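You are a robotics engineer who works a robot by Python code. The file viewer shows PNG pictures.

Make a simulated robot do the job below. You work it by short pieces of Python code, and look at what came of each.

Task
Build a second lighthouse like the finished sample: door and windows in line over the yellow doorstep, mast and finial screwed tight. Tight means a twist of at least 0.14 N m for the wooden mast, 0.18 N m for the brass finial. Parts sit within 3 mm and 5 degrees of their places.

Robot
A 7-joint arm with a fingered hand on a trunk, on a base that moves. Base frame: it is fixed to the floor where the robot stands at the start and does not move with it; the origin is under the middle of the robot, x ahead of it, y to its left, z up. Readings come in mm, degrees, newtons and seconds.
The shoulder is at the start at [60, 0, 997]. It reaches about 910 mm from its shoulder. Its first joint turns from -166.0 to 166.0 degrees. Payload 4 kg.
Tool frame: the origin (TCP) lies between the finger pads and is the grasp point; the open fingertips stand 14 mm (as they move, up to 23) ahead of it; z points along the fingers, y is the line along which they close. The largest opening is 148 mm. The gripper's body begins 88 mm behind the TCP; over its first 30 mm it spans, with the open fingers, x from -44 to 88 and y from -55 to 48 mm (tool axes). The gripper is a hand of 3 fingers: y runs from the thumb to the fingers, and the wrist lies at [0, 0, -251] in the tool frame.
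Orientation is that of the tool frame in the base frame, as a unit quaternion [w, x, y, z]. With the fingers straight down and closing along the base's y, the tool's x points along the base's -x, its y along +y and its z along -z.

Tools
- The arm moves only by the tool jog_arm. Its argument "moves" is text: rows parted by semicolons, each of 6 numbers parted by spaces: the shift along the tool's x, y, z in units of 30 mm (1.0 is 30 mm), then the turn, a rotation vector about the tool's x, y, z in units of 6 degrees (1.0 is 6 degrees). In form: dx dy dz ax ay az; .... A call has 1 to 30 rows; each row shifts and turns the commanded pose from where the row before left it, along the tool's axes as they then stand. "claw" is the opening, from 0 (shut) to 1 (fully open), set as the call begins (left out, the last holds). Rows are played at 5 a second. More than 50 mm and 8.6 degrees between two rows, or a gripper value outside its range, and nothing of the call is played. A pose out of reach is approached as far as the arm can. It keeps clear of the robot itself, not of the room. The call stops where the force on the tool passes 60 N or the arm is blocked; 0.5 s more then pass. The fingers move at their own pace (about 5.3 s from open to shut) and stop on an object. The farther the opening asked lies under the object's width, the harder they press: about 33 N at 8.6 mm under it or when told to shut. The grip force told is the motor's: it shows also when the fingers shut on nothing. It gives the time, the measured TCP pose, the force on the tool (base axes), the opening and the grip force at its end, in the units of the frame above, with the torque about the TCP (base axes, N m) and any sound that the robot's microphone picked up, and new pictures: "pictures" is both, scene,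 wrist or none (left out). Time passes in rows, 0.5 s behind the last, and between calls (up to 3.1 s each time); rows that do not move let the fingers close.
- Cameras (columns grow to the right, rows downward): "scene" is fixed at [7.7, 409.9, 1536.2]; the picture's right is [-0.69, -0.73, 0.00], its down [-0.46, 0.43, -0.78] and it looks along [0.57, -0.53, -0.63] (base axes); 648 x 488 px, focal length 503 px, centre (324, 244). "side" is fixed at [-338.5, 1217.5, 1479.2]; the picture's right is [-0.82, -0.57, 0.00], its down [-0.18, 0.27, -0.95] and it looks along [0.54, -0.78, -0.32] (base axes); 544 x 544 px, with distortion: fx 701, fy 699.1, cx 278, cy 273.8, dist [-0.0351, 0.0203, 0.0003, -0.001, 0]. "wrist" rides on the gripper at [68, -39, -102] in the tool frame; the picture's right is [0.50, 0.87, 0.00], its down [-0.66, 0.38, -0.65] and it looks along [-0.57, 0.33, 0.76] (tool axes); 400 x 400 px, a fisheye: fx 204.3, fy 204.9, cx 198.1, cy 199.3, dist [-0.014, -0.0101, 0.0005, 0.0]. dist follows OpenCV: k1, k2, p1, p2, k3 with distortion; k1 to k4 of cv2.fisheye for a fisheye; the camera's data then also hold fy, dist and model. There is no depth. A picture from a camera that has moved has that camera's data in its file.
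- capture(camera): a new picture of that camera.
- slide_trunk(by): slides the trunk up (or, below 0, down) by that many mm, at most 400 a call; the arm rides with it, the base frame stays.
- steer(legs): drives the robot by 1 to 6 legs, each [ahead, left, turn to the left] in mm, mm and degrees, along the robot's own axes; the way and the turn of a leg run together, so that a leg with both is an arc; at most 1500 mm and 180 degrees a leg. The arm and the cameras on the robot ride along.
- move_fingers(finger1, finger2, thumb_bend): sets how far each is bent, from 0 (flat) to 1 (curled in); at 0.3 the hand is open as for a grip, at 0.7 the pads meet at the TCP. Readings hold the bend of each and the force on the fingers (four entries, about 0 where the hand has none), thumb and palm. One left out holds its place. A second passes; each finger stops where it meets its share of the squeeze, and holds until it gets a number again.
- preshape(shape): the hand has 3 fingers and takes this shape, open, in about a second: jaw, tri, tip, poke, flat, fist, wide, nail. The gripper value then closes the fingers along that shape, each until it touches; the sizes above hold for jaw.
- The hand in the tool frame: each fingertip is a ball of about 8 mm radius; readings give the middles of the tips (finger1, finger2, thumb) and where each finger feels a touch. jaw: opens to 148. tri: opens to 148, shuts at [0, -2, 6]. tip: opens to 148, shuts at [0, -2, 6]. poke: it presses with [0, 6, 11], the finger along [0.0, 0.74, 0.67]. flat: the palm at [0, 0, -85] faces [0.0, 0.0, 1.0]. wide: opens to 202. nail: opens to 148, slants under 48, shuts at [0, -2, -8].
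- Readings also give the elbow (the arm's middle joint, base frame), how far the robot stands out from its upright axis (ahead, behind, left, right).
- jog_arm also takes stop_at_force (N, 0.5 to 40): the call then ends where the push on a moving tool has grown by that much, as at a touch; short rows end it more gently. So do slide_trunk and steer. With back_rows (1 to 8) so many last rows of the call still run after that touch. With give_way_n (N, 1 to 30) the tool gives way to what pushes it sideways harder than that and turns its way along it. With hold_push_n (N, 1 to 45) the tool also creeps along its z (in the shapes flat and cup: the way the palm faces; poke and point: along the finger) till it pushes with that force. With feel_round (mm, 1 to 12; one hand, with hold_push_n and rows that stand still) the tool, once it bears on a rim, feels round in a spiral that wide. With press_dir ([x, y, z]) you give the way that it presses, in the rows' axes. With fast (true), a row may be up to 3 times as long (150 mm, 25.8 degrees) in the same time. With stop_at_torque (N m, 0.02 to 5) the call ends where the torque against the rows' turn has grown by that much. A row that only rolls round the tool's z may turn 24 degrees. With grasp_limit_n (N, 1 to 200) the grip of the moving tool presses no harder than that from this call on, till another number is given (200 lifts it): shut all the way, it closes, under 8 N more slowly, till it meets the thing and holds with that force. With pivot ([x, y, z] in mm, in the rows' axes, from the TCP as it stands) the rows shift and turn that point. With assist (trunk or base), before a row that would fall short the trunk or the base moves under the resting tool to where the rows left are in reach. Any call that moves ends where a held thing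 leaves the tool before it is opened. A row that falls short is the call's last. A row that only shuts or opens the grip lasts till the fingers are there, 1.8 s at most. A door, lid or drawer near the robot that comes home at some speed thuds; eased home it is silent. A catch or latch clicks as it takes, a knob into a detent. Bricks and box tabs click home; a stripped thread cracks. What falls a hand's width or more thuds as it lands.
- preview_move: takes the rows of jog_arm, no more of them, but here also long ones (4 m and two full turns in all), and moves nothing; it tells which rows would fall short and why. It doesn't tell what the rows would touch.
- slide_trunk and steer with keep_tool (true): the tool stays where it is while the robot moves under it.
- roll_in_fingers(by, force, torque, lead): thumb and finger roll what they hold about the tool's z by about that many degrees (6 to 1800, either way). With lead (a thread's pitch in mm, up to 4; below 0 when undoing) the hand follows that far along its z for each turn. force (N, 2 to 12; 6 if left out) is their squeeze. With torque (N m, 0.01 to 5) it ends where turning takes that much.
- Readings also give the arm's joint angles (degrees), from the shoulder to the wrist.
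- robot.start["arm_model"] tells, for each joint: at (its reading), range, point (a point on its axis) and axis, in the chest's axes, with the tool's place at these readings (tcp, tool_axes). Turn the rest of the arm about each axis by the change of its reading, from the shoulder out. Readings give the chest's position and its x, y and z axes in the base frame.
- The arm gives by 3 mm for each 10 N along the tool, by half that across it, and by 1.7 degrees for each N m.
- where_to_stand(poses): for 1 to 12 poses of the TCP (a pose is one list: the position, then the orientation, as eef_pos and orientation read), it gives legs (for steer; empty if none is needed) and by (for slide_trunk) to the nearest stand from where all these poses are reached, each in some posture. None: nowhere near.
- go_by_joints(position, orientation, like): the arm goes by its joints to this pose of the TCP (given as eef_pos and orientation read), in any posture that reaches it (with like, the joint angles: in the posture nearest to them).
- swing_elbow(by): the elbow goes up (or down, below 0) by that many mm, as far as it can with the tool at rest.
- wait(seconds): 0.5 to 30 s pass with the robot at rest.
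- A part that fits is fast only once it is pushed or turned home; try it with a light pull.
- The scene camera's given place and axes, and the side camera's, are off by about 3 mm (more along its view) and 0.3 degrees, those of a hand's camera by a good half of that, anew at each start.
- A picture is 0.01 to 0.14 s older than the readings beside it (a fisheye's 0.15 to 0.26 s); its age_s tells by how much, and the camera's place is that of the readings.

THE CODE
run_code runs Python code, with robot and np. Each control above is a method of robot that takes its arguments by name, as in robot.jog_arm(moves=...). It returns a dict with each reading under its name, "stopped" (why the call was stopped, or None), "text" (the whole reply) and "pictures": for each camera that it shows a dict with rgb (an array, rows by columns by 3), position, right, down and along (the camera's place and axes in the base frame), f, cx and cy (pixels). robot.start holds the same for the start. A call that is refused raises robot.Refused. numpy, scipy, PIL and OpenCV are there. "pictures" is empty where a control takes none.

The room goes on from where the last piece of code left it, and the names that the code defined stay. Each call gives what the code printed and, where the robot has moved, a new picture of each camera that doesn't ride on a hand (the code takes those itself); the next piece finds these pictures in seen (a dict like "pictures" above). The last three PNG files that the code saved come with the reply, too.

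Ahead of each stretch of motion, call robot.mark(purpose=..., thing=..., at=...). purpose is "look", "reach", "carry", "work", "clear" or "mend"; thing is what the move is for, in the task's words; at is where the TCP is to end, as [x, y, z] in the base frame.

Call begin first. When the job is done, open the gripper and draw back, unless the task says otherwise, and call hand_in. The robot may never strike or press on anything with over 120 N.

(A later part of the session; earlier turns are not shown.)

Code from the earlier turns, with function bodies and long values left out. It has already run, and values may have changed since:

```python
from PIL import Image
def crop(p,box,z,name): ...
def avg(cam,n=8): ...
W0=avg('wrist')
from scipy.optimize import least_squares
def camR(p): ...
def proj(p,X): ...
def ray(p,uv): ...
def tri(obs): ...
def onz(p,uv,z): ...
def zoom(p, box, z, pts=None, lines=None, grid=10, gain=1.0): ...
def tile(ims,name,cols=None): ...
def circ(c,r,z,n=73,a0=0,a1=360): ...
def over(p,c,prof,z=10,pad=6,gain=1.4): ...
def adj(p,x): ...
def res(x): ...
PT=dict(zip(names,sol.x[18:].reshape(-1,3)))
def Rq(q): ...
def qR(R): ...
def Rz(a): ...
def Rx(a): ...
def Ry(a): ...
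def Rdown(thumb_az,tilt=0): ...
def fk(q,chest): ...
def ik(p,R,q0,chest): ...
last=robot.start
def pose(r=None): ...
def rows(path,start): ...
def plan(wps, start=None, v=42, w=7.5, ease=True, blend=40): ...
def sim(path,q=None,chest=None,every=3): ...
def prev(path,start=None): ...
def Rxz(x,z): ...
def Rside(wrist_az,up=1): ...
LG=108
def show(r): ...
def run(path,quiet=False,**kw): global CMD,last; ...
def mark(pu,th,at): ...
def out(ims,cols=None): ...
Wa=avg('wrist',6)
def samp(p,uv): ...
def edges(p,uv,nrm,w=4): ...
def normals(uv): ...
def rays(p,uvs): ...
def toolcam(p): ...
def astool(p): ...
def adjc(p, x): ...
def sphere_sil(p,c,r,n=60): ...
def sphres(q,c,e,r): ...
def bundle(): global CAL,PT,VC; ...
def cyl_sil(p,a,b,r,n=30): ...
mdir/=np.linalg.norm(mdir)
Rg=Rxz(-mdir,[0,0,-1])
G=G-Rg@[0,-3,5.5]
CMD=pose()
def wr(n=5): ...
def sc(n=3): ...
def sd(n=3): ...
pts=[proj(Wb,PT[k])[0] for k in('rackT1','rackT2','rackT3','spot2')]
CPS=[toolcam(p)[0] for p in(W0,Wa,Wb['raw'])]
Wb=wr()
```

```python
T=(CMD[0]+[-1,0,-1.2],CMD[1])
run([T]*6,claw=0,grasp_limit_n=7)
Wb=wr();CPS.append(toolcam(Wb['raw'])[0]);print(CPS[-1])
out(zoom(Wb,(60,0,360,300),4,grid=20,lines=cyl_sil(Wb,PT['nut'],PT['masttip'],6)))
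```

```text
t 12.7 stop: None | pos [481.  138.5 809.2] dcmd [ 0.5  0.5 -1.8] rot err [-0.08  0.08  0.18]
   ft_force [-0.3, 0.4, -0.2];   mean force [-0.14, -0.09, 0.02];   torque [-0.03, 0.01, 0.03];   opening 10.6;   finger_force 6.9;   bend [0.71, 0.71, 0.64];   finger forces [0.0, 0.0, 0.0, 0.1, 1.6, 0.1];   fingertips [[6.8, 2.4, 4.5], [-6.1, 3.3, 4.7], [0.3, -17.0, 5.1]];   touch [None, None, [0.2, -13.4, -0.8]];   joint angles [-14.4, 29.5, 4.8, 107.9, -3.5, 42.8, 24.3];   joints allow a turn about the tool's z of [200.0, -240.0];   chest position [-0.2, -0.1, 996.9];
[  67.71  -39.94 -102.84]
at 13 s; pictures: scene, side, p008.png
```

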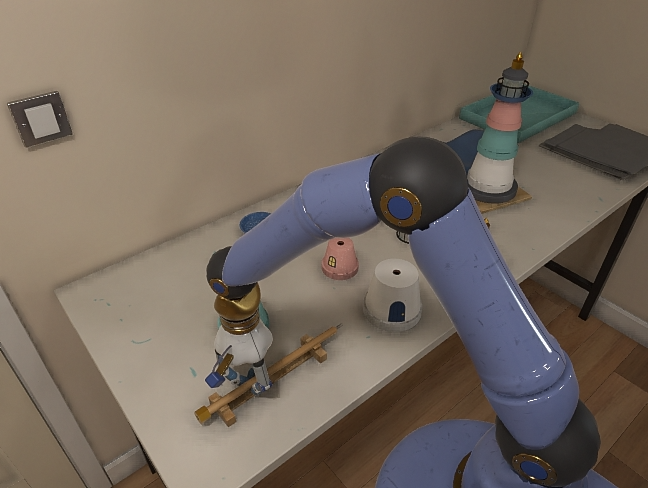

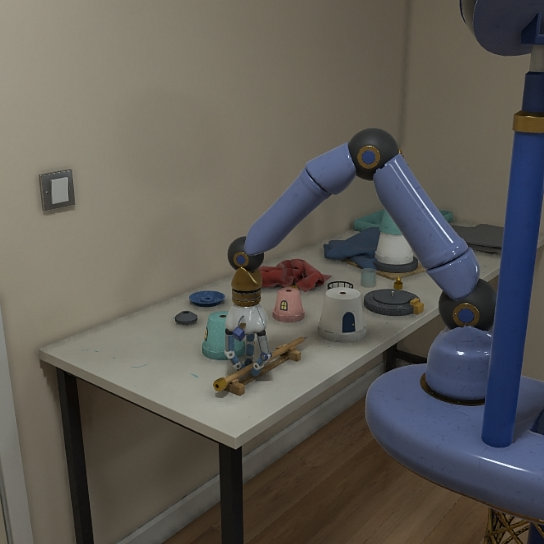

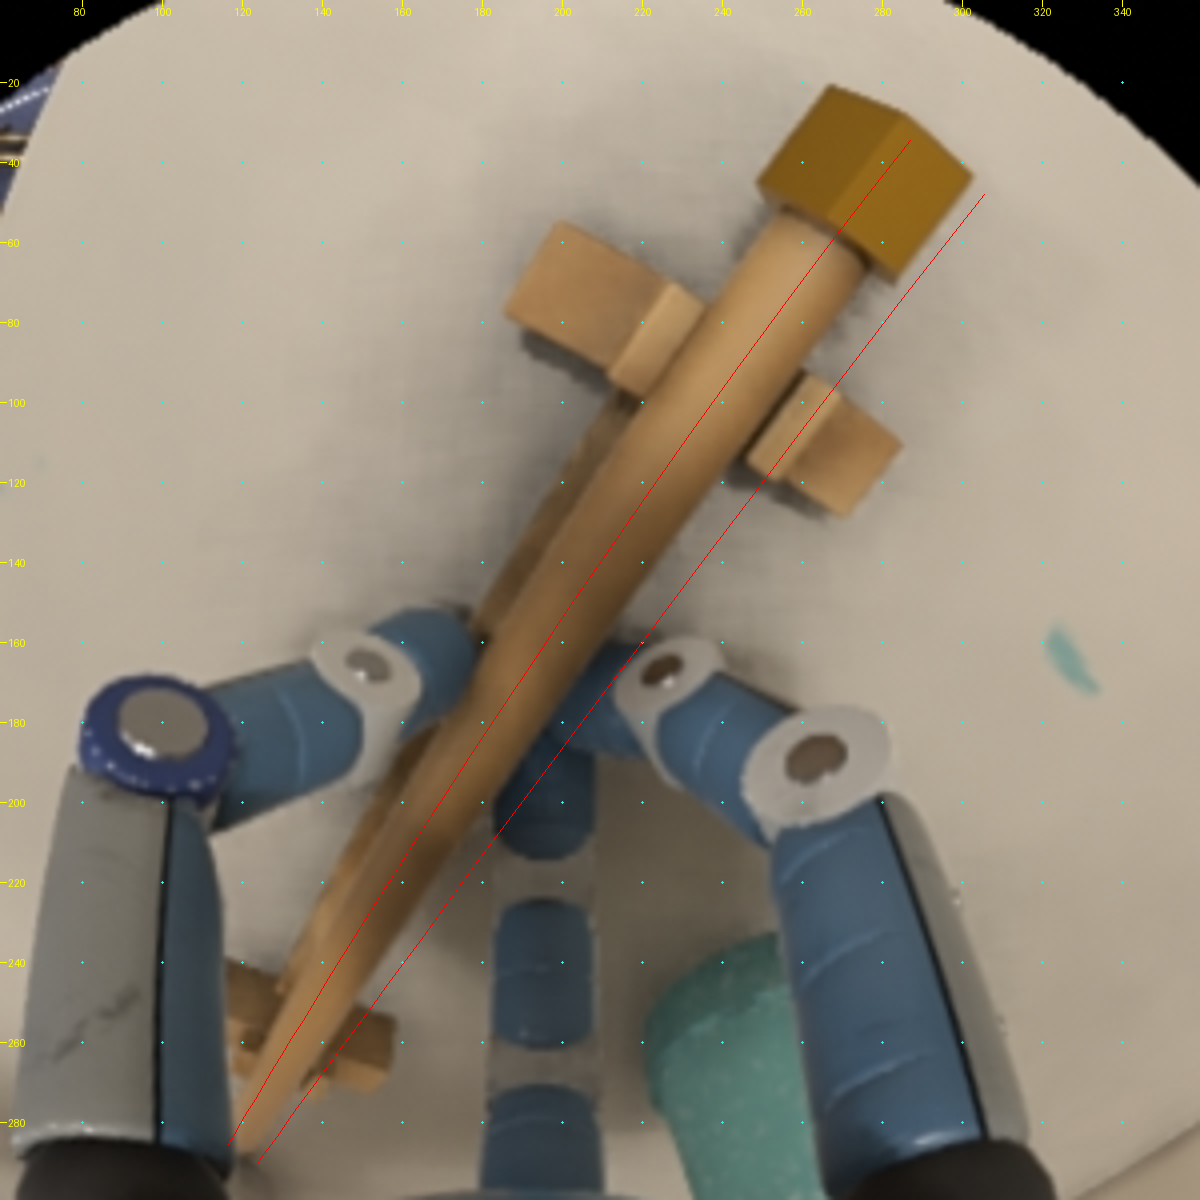

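```python
Sb=sc();Db=sd();p_,R_=pose();tips=[p_+R_@np.array(t) for t in last['fingertips']]
L=lambda q:cyl_sil(q,PT['nut'],PT['masttip'],6)+[sphere_sil(q,t,8) for t in tips]
out([zoom(Db,(205,320,310,400),9,gain=1.5,grid=0,lines=L(Db)),zoom(VC['D'],(205,320,310,400),9,gain=1.5,grid=0,lines=L(Db)[:2]),zoom(Sb,(185,315,345,435),6,gain=1.4,grid=0,lines=L(Sb)),zoom(Wb,(150,140,250,215),9,gain=1.6,lines=L(Wb)[2:])],2)
print(last['text'])
```

```text
time_s: 12.7
eef_pos: [481.0, 138.5, 809.2]
orientation: [0.0, 0.727, 0.687, -0.001]
ft_force: [-0.3, 0.4, -0.2]
mean force: [-0.14, -0.09, 0.02]
torque: [-0.03, 0.01, 0.03]
opening: 10.6
finger_force: 6.9
shape: jaw
bend: [0.71, 0.71, 0.64]
finger forces: [0.0, 0.0, 0.0, 0.1, 1.6, 0.1]
fingertips: [[6.8, 2.4, 4.5], [-6.1, 3.3, 4.7], [0.3, -17.0, 5.1]]
touch: [-, -, [0.2, -13.4, -0.8]]
joint angles: [-14.4, 29.5, 4.8, 107.9, -3.5, 42.8, 24.3]
elbow: [248.1, 50.2, 1273.5]
joints allow a turn about the tool's z of: [200.0, -240.0]
trunk travel left (down, up): [-432.0, 158.0]
robot x, y, heading: [0.2, 3.0, 0.4]
stands out: [536.0, 285.0, 305.0, 261.0]
chest position: [-0.2, -0.1, 996.9]
chest axes: [[1.0, 0.0, -0.0001], [0.0, 1.0, -0.0001], [0.0001, 0.0001, 1.0]]
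at 13 s; pictures: p009.png
```

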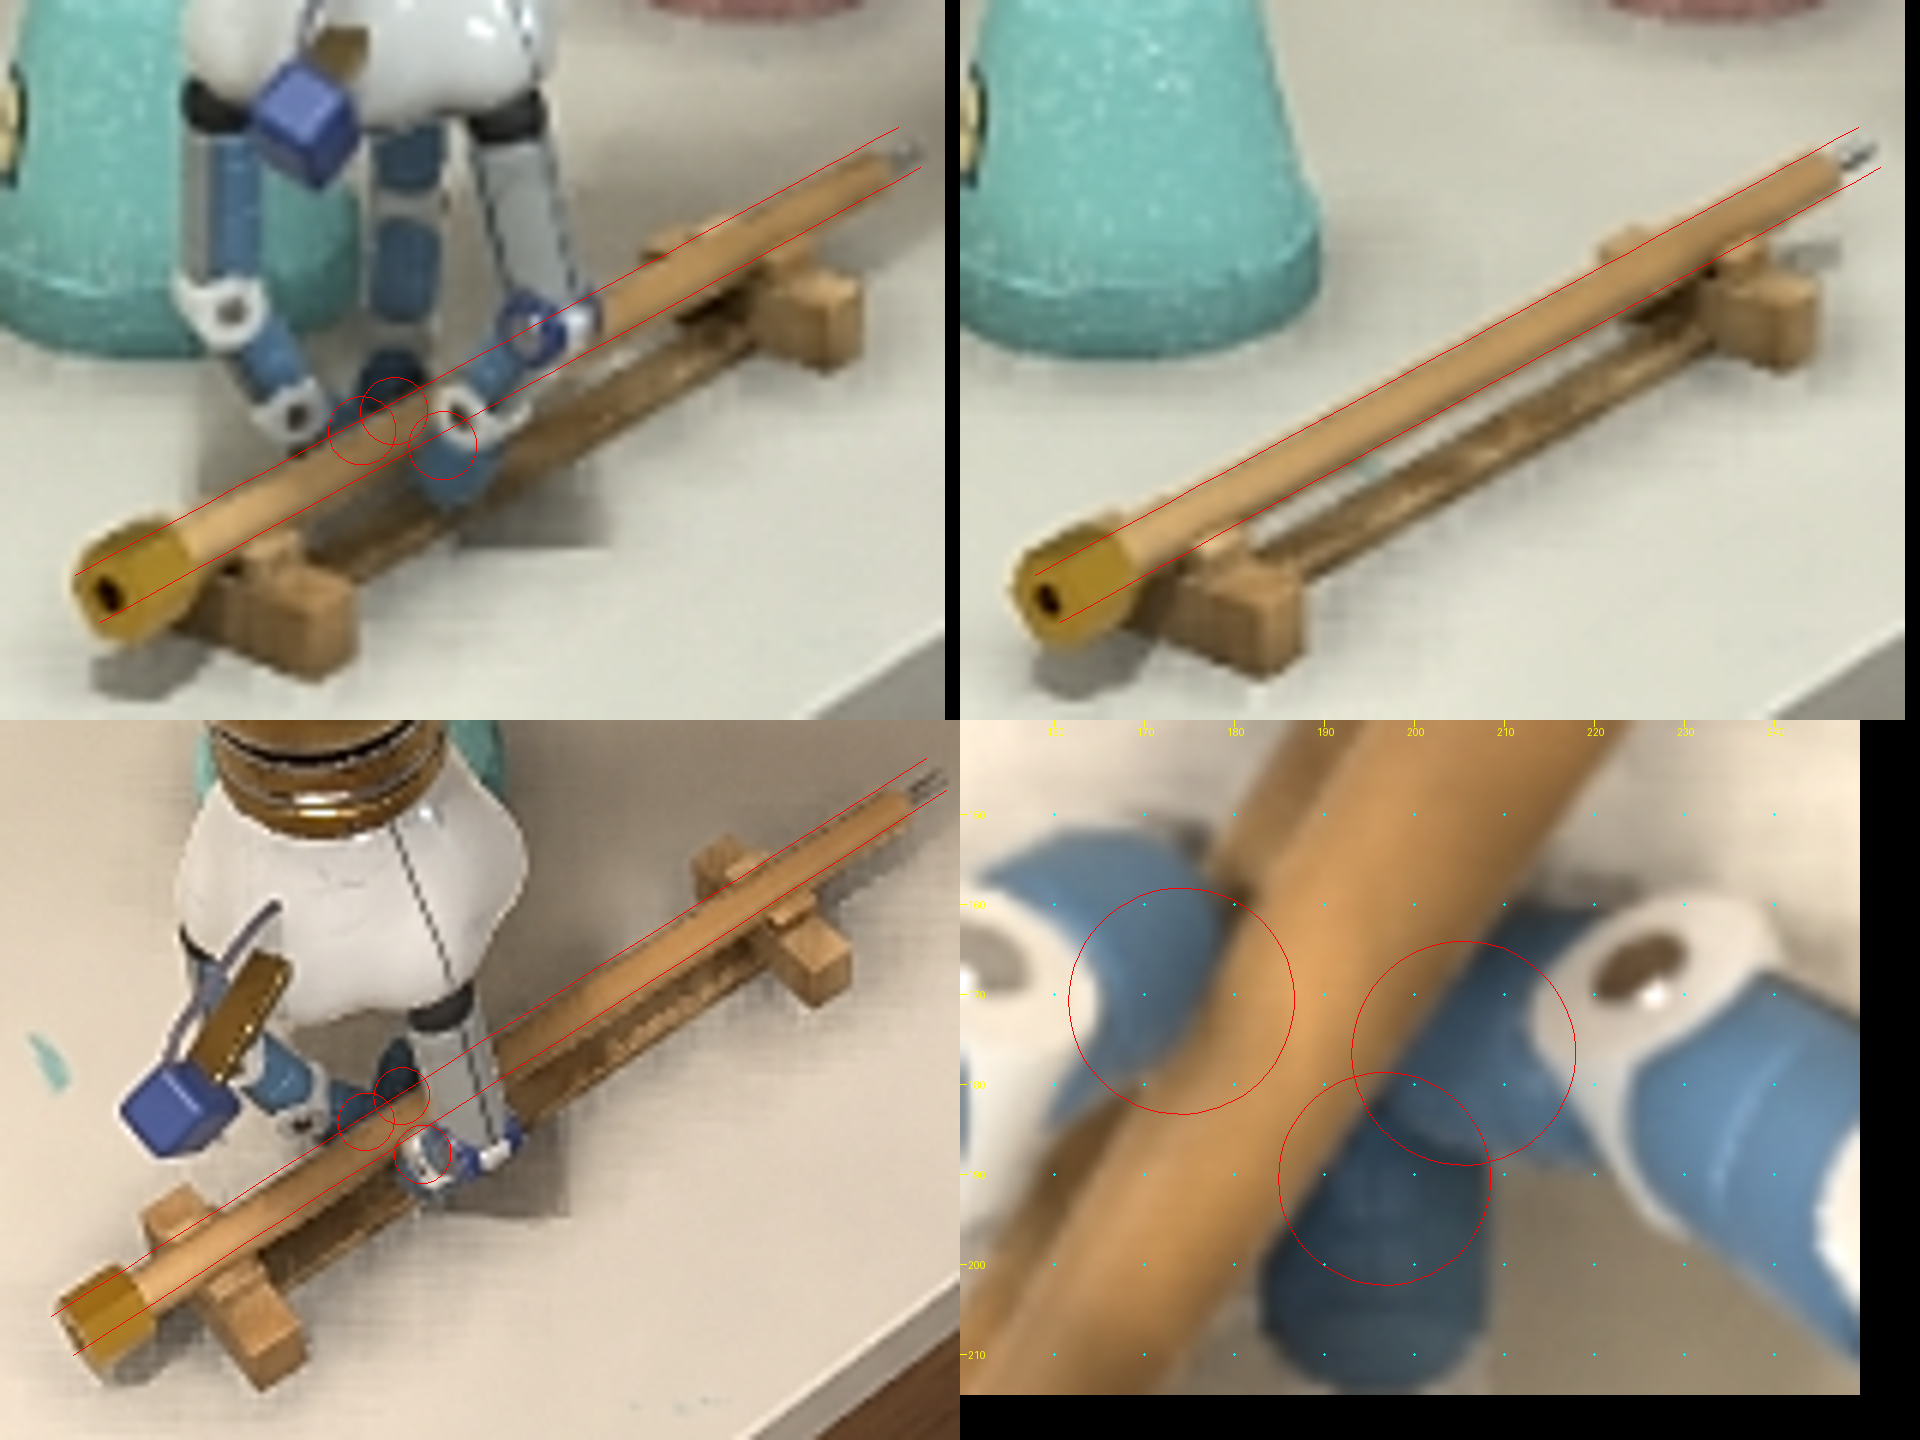

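```python
p0_,R0_=pose(robot.start);tips0=[p0_+R0_@np.array(t) for t in robot.start['fingertips']]
L0=lambda q:[sphere_sil(q,t,8) for t in tips0]
out([zoom(VC['D'],(420,170,510,260),9,gain=1.7,grid=10,lines=L0(VC['D']),pts=proj(VC['D'],W0['position'])),zoom(VC['S'],(505,180,645,320),6,gain=1.5,grid=10,lines=L0(VC['S']),pts=proj(VC['S'],W0['position']))])
print(proj(Db,Wb['position']),proj(Sb,Wb['position']),Db['age_s'],Sb['age_s'],Wb['age_s'])
Wc=wr();Dc=sd();r=robot.capture(camera='wrist');print(r['text'])
print(np.abs(Wc['rgb'].astype(int)-Wb['rgb']).max(),np.abs(Dc['rgb'].astype(int)-Db['rgb']).max())
out([zoom(Wc,(130,120,270,235),7,gain=1.6,lines=L(Wc)[2:]),zoom(Dc,(205,320,310,400),9,gain=1.5,grid=10,lines=L(Db))])
```

```text
[[239.69 334.91]] [[218.45 377.78]] 0.115 0.057 0.226
taken
13 3
at 13 s; pictures: p010.png, p011.png
```

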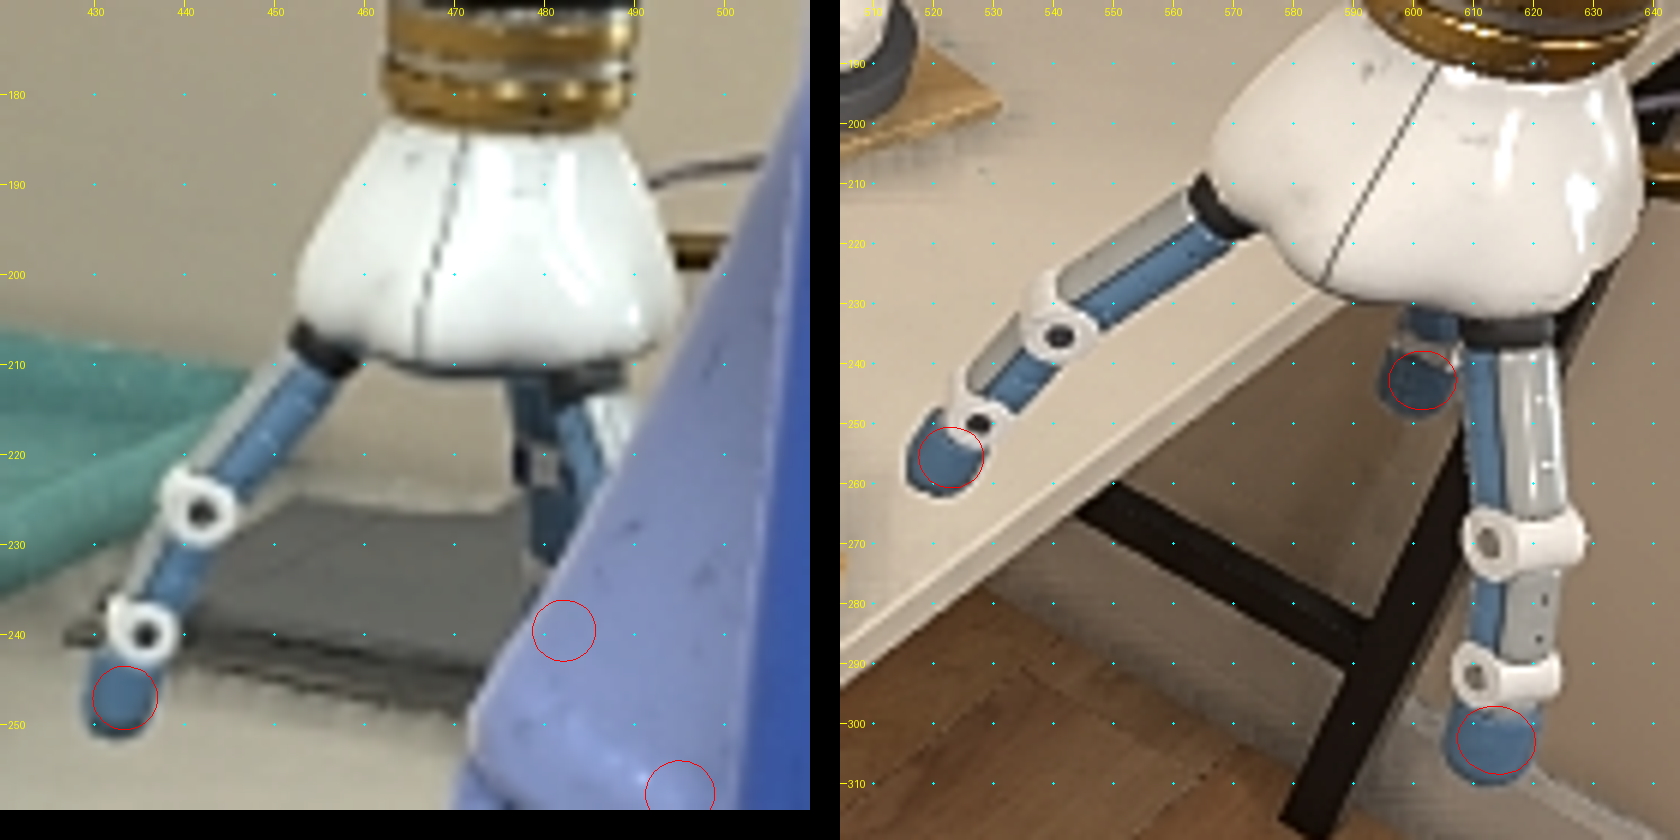

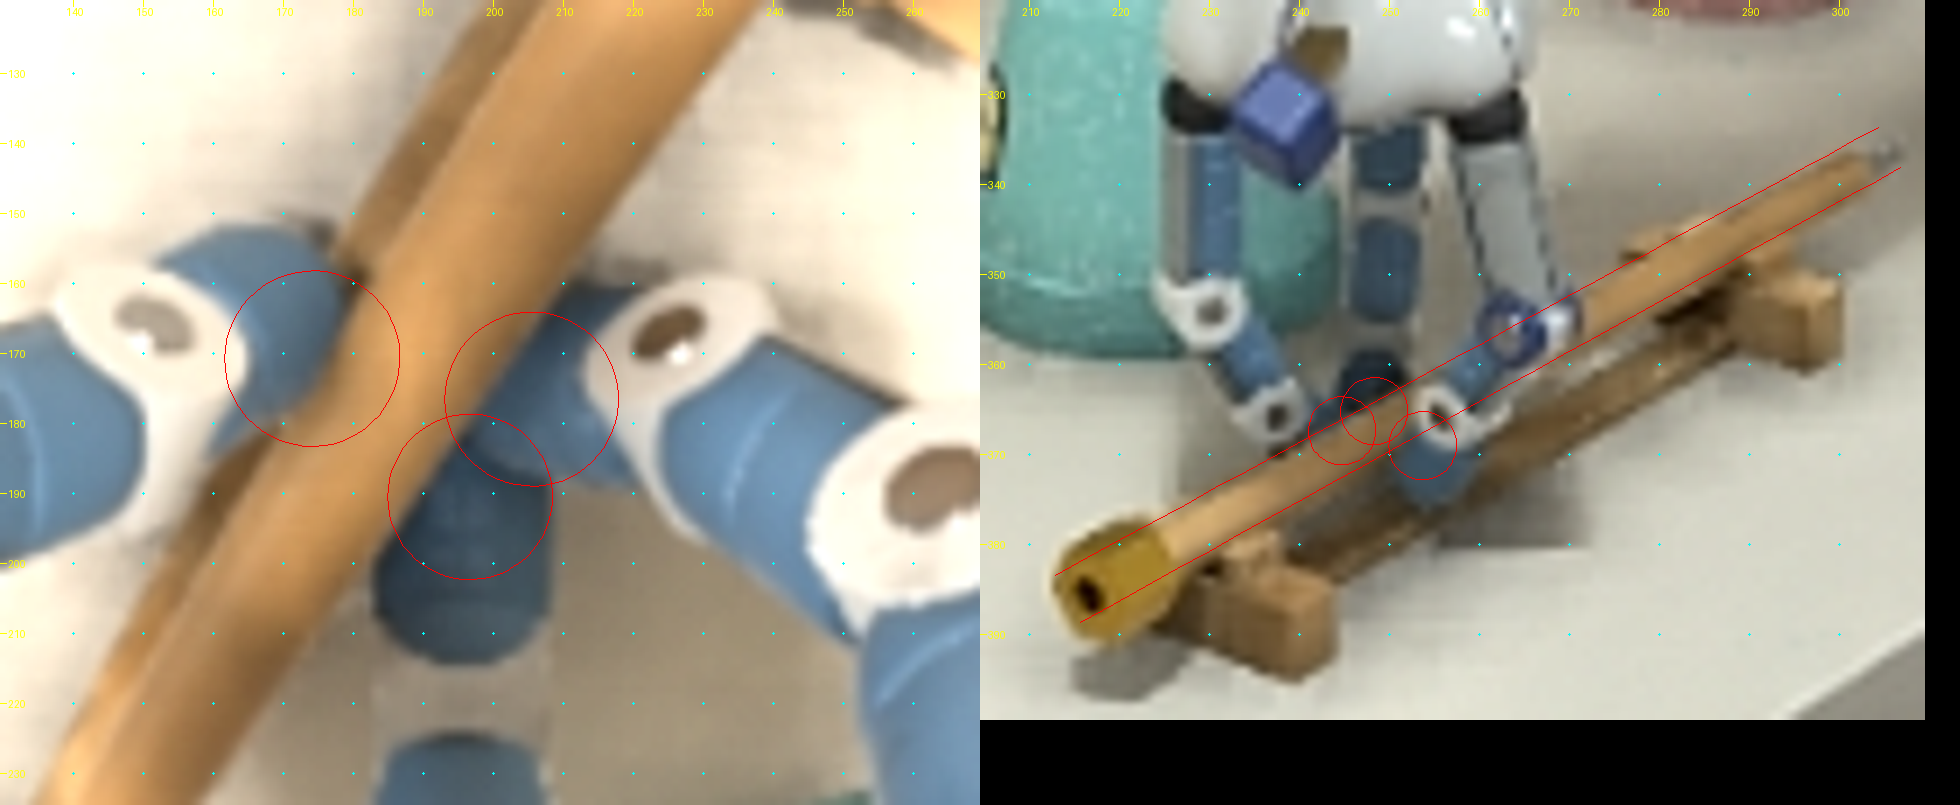

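```python
last=robot.wait(seconds=0.5);show(last)
Wc=wr();Dc=sd();p_,R_=pose();tips=[p_+R_@np.array(t) for t in last['fingertips']]
out([zoom(Wc,(130,120,270,235),7,gain=1.6,lines=L(Wc)[2:]),zoom(Dc,(205,320,310,400),9,gain=1.5,grid=10,lines=L(Db))])
```

```text
t 13.2 stop: None | pos [481.  138.5 809.2] dcmd [ 0.5  0.5 -1.8] rot err [-0.08  0.08  0.34]
   ft_force [0.4, 0.2, 0.8];   mean force [0.1, -0.4, 0.39];   torque [0.0, 0.02, 0.01];   opening 10.6;   finger_force 7.4;   bend [0.71, 0.71, 0.65];   finger forces [0.1, 0.0, 0.0, 0.0, 2.8, 0.0];   fingertips [[6.4, 1.2, 5.4], [-5.3, 2.2, 6.2], [0.2, -14.2, 3.6]];   touch [None, None, [-0.5, -11.8, -3.1]];   joint angles [-14.4, 29.5, 4.8, 107.9, -3.5, 42.8, 24.3];   chest position [-0.2, -0.1, 996.9];
at 13 s; pictures: scene, side, p012.png
```

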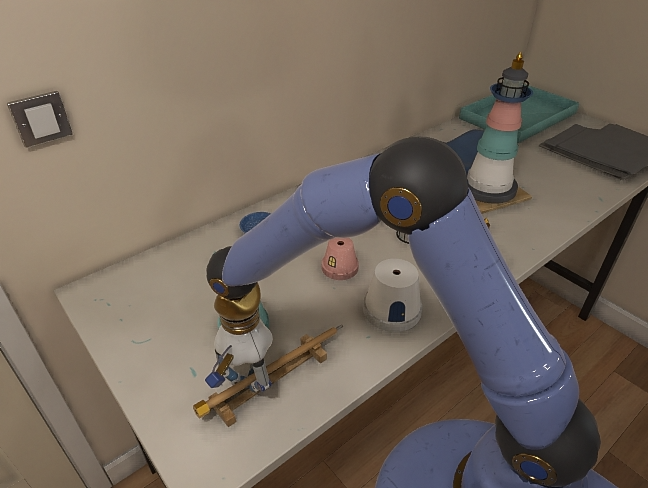

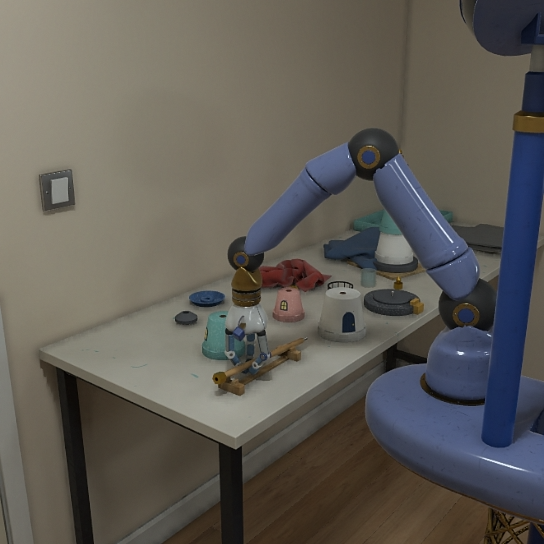

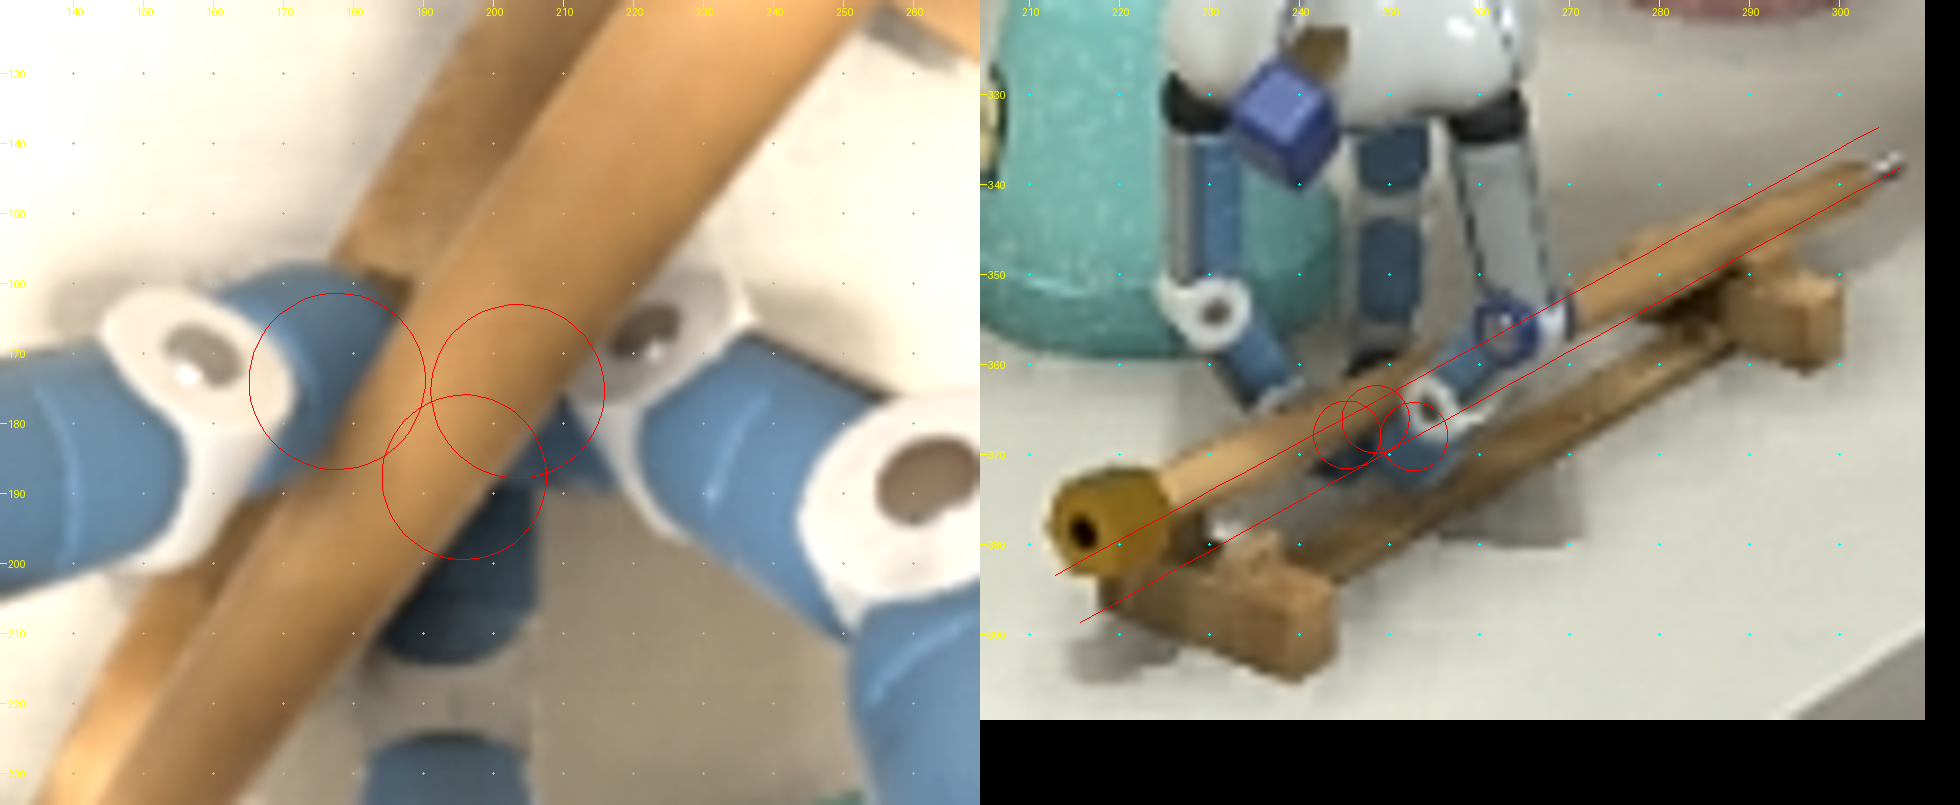

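```python
last=robot.wait(seconds=1.5);show(last)
Wc=wr();Dc=sd();p_,R_=pose();tips=[p_+R_@np.array(t) for t in last['fingertips']]
out([zoom(Wc,(130,120,270,235),7,gain=1.2,lines=L(Wc)[2:]),zoom(Dc,(205,320,310,400),9,gain=1.5,grid=10,lines=L(Db))])
```

```text
t 14.7 stop: None | pos [481.  138.5 809.2] dcmd [ 0.5  0.5 -1.8] rot err [-0.08  0.08  0.34]
   ft_force [0.3, -0.4, 0.0];   mean force [-0.06, 0.06, 0.07];   torque [0.01, 0.0, 0.02];   opening 10.6;   finger_force 7.2;   bend [0.71, 0.71, 0.65];   finger forces [0.0, 0.0, 0.0, 0.1, 2.8, 0.0];   fingertips [[6.4, 1.2, 5.4], [-5.3, 2.2, 6.2], [0.2, -14.2, 3.6]];   touch [None, None, [-0.2, -12.3, -2.8]];   joint angles [-14.4, 29.5, 4.8, 107.9, -3.5, 42.8, 24.3];   chest position [-0.2, -0.1, 996.9];
at 15 s; pictures: scene, side, p013.png
```

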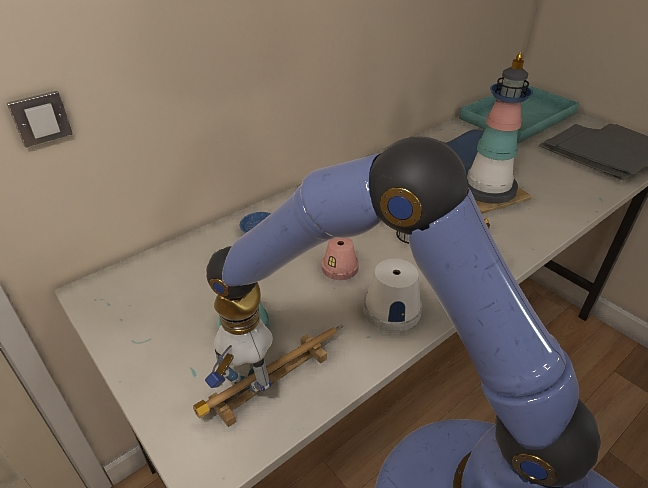

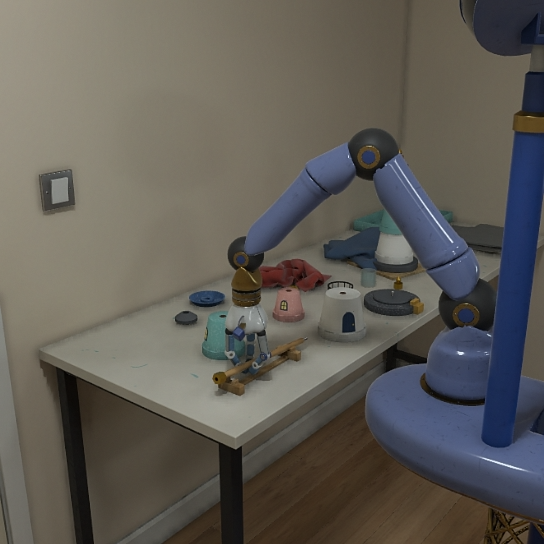

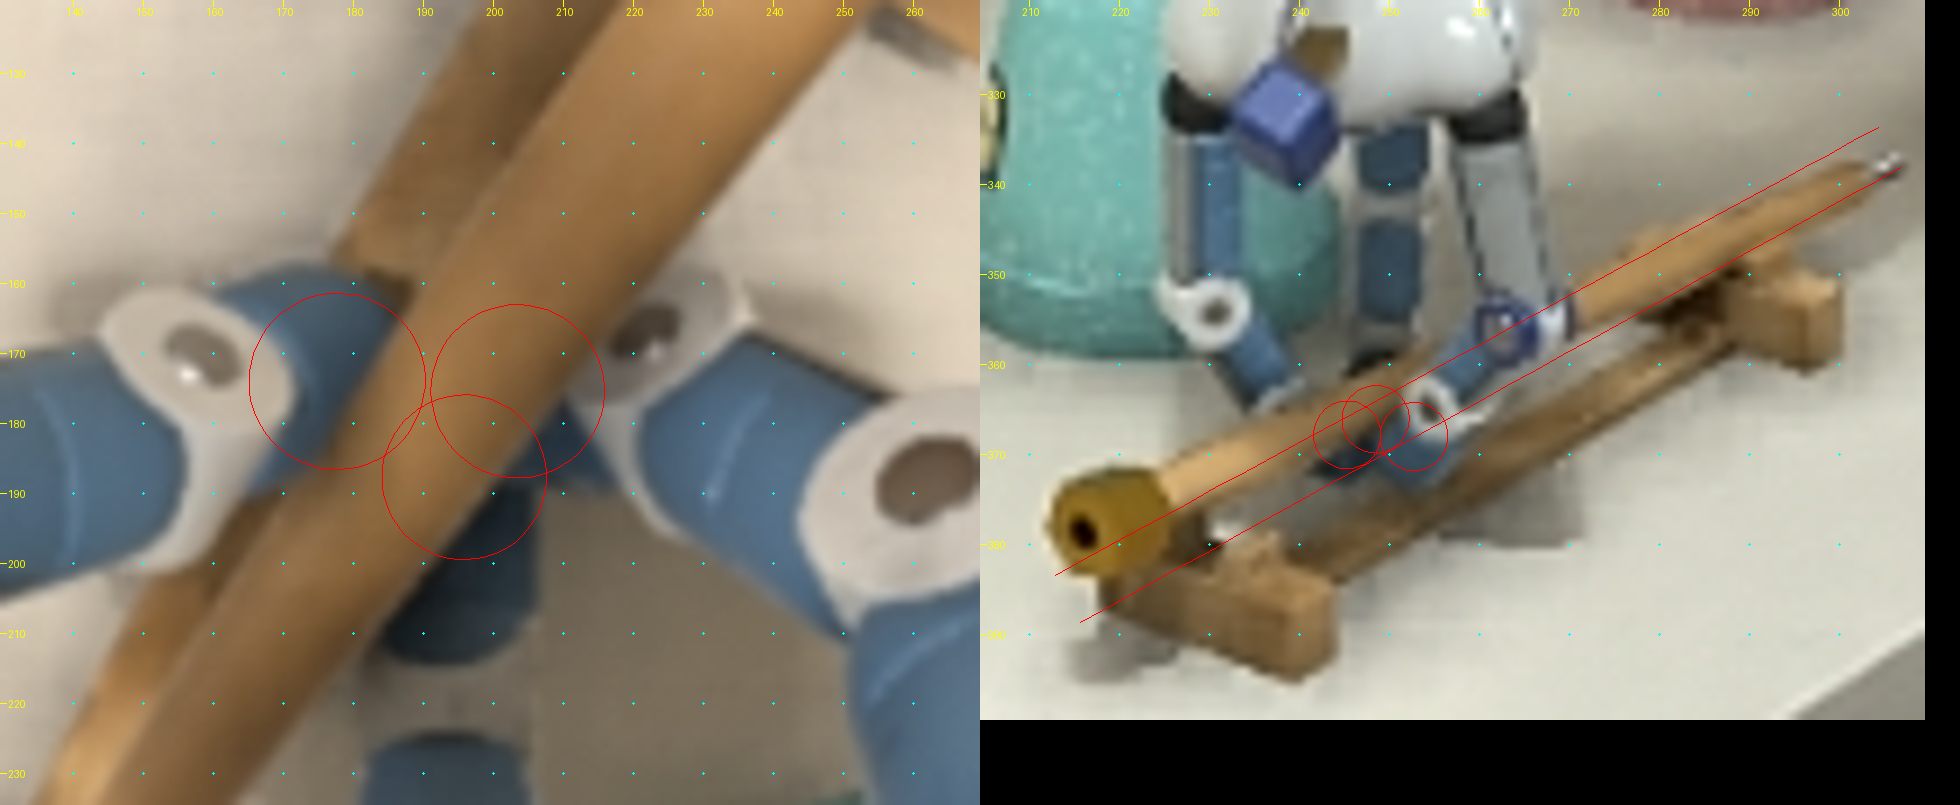

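```python
out([zoom(Wc,(90,0,350,300),4,gain=1.1,grid=20),zoom(sc(),(185,310,350,435),5,gain=1.3)])
```

```text
at 15 s; pictures: none, as the robot has not moved
```

```python
def tile(ims,name,cols=None):
    cols=cols or len(ims);R=[ims[i:i+cols] for i in range(0,len(ims),cols)]
    o=Image.new('RGB',(max(sum(i.width for i in r) for r in R),sum(max(i.height for i in r) for r in R)));y=0
    for r in R:
        x=0
        for i in r:o.paste(i,(x,y));x+=i.width
        y+=max(i.height for i in r)
    if max(o.size)>1990:o.thumbnail((1990,1990),Image.LANCZOS)
    o.save(name)
Sc=sc()
def fit_mast(views,a,b,segs,r=6,it=(5,3,2,2),free_r=False):
    # views: list of cams; segs: per view list of (s0,s1,sides) in mm from a
    u=(b-a)/np.linalg.norm(b-a);e1=np.cross(u,[.3,.2,1] if abs(u[2])<.7 else [1,0,0]);e1/=np.linalg.norm(e1);e2=np.cross(u,e1);x=np.r_[0,0,0,0,r]
    ab=lambda x:(a+x[0]*e1+x[1]*e2,b+x[2]*e1+x[3]*e2)
    for w in it:
        A,Bb=ab(x);uu=(Bb-A)/np.linalg.norm(Bb-A);E=[]
        for q,sg in zip(views,segs):
            for s0,s1,sides in sg:
                S=cyl_sil(q,A+uu*s0,A+uu*s1,x[4],max(4,int((s1-s0)/3)))
                for k in sides:
                    e,g,o=edges(q,S[k],normals(S[k]),w if q.get('model')=='fisheye' else min(w,2.5))
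                    if (g>2).any():E.append((q,rays(q,e[g>2]),1-2*k))
        def res(x):
            A,Bb=ab(x);uu=(Bb-A)/np.linalg.norm(Bb-A);o=[]
            for q,d,sgn in E:
                n=np.cross(uu,d);n/=np.linalg.norm(n,axis=1)[:,None];o.append((n@(q['position']-A)-sgn*x[4])/(0.2 if q.get('model')=='fisheye' else 1.))
            return np.r_[np.concatenate(o),x[:4]/20,(x[4]-r)*(1 if free_r else 300)]
        s=least_squares(res,x,loss='cauchy');x=s.x
    print('fit r %.2f'%x[4],'med res %.2f'%np.median(np.abs(s.fun)));return ab(x)
a0=tri([(Dc,np.array((216,378.6))),(Sc,np.array((195,411.5)))])[0];b0=tri([(Dc,np.array((307,337))),(Sc,np.array((342,325.5)))])[0];print(a0,b0)
a,b=fit_mast([Sc,Dc],a0,b0,[[(25,80,(0,1)),(150,280,(0,1))]]*2)
a,b=fit_mast([Sc,Dc,Wc],a,b,[[(25,80,(0,1)),(150,280,(0,1))]]*2+[[(25,150,(0,1))]],free_r=True)
print(a,b,(a-p_)@R_,(b-p_)@R_,(a+(b-a)*108/316-p_)@R_)
out([zoom(Wc,(90,0,350,300),3,gain=1.1,grid=20,lines=cyl_sil(Wc,a,b,6)),zoom(Sc,(185,310,350,435),6,gain=1.3,lines=cyl_sil(Sc,a,b,6))])
```

```text
[481.81 244.03 820.95] [461.4  -68.31 802.64]
fit r 6.00 med res 1.06
fit r 6.76 med res 0.71
[477.33 243.91 827.28] [463.56 -68.51 799.95] [105.04  -9.35 -18.21] [-207.63   -6.29    9.56] [-1.82 -8.3  -8.72]
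at 15 s; pictures: p015.png
```

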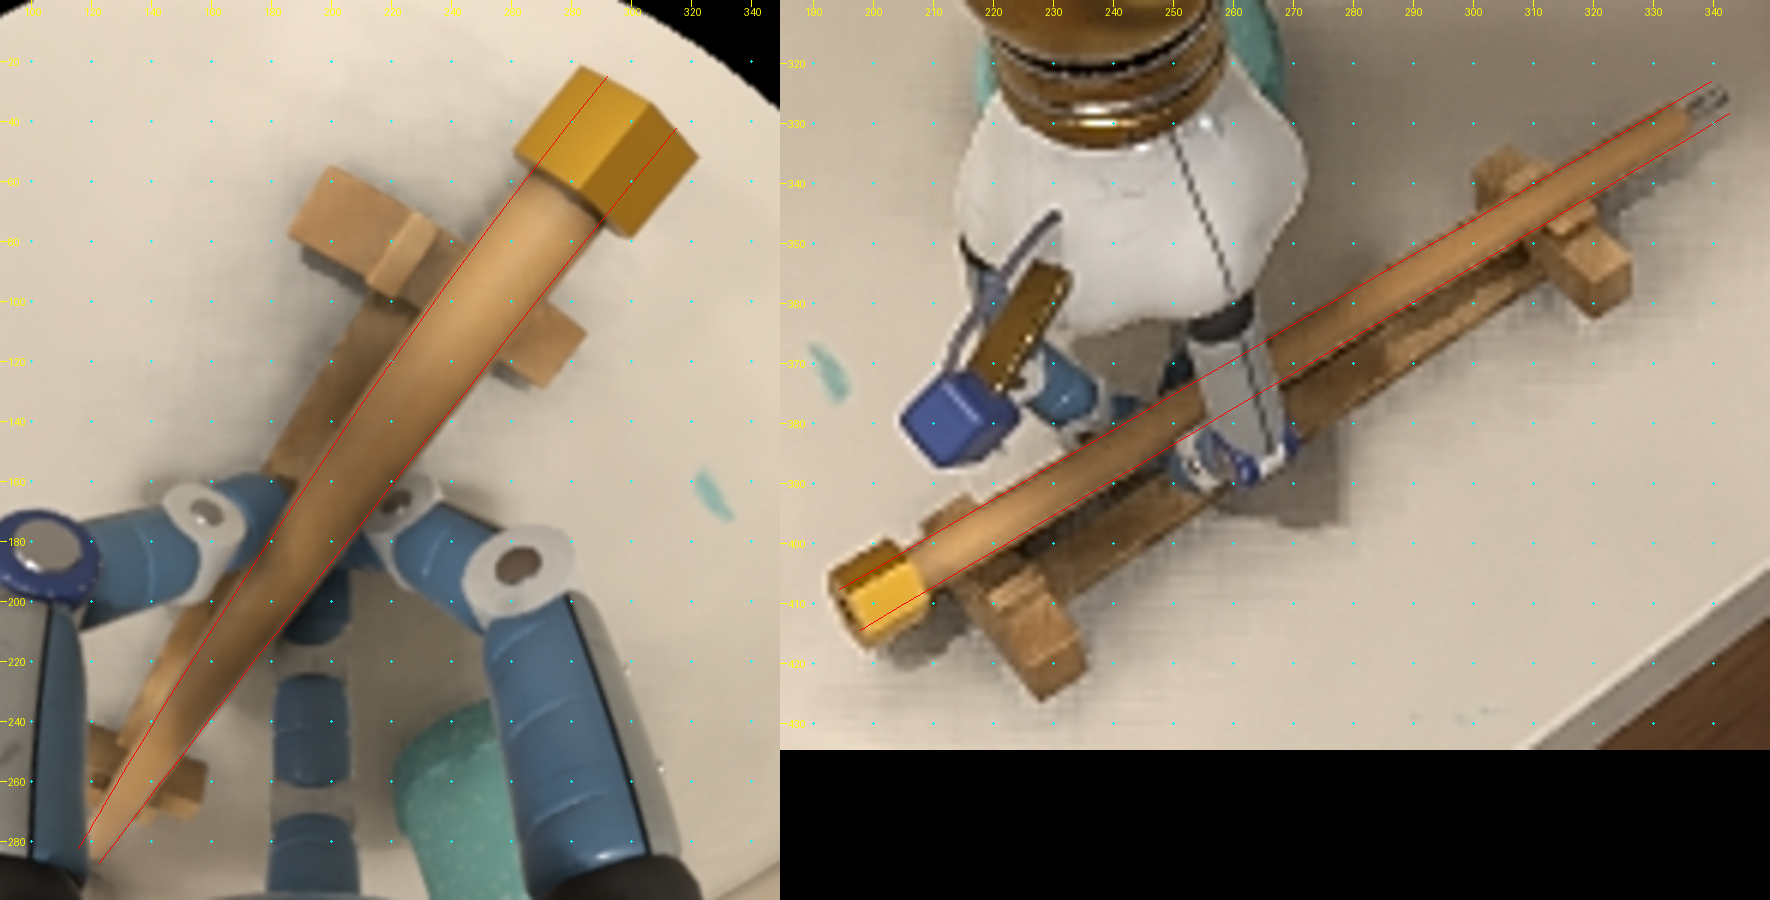

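```python
mark('mend','mast',CMD[0]+[0,0,4])
run([CMD]*4+[(CMD[0]+[0,0,k],CMD[1]) for k in(1,2.5,4)],claw=0.3)
Wc=wr();Dc=sd();Sc=sc();CPS.append(toolcam(Wc['raw'])[0]);print(CPS[-1],np.mean(CPS,0));p_,R_=pose();tips=[p_+R_@np.array(t) for t in last['fingertips']]
out([zoom(Wc,(90,0,350,300),4,gain=1.1,grid=20,lines=L(Wc)[2:]),zoom(Dc,(205,320,310,400),9,gain=1.5,grid=10,lines=L(Dc))])
```

```text
t 17.2 stop: None | pos [479.7 138.8 814.6] dcmd [-0.8  0.8 -0.4] rot err [0.   0.   0.18]
   ft_force [-1.1, 0.6, 0.0];   torque [-0.02, 0.0, 0.02];   opening 43.0;   finger_force 0.0;   bend [0.58, 0.58, 0.58];   finger forces [0.1, 0.1, 0.1, 0.1, 0.1, 0.0];   fingertips [[25.5, 15.1, 5.9], [-26.4, 14.9, 6.1], [-0.2, -30.1, 5.6]];   joint angles [-14.4, 28.8, 4.9, 108.0, -3.5, 43.5, 24.3];   joints allow a turn about the tool's z of [200.0, -240.0];   chest position [-0.2, -0.1, 996.9];
[  67.83  -38.5  -102.3 ] [  67.54  -38.6  -103.3 ]
at 17 s; pictures: scene, side, p016.png
```

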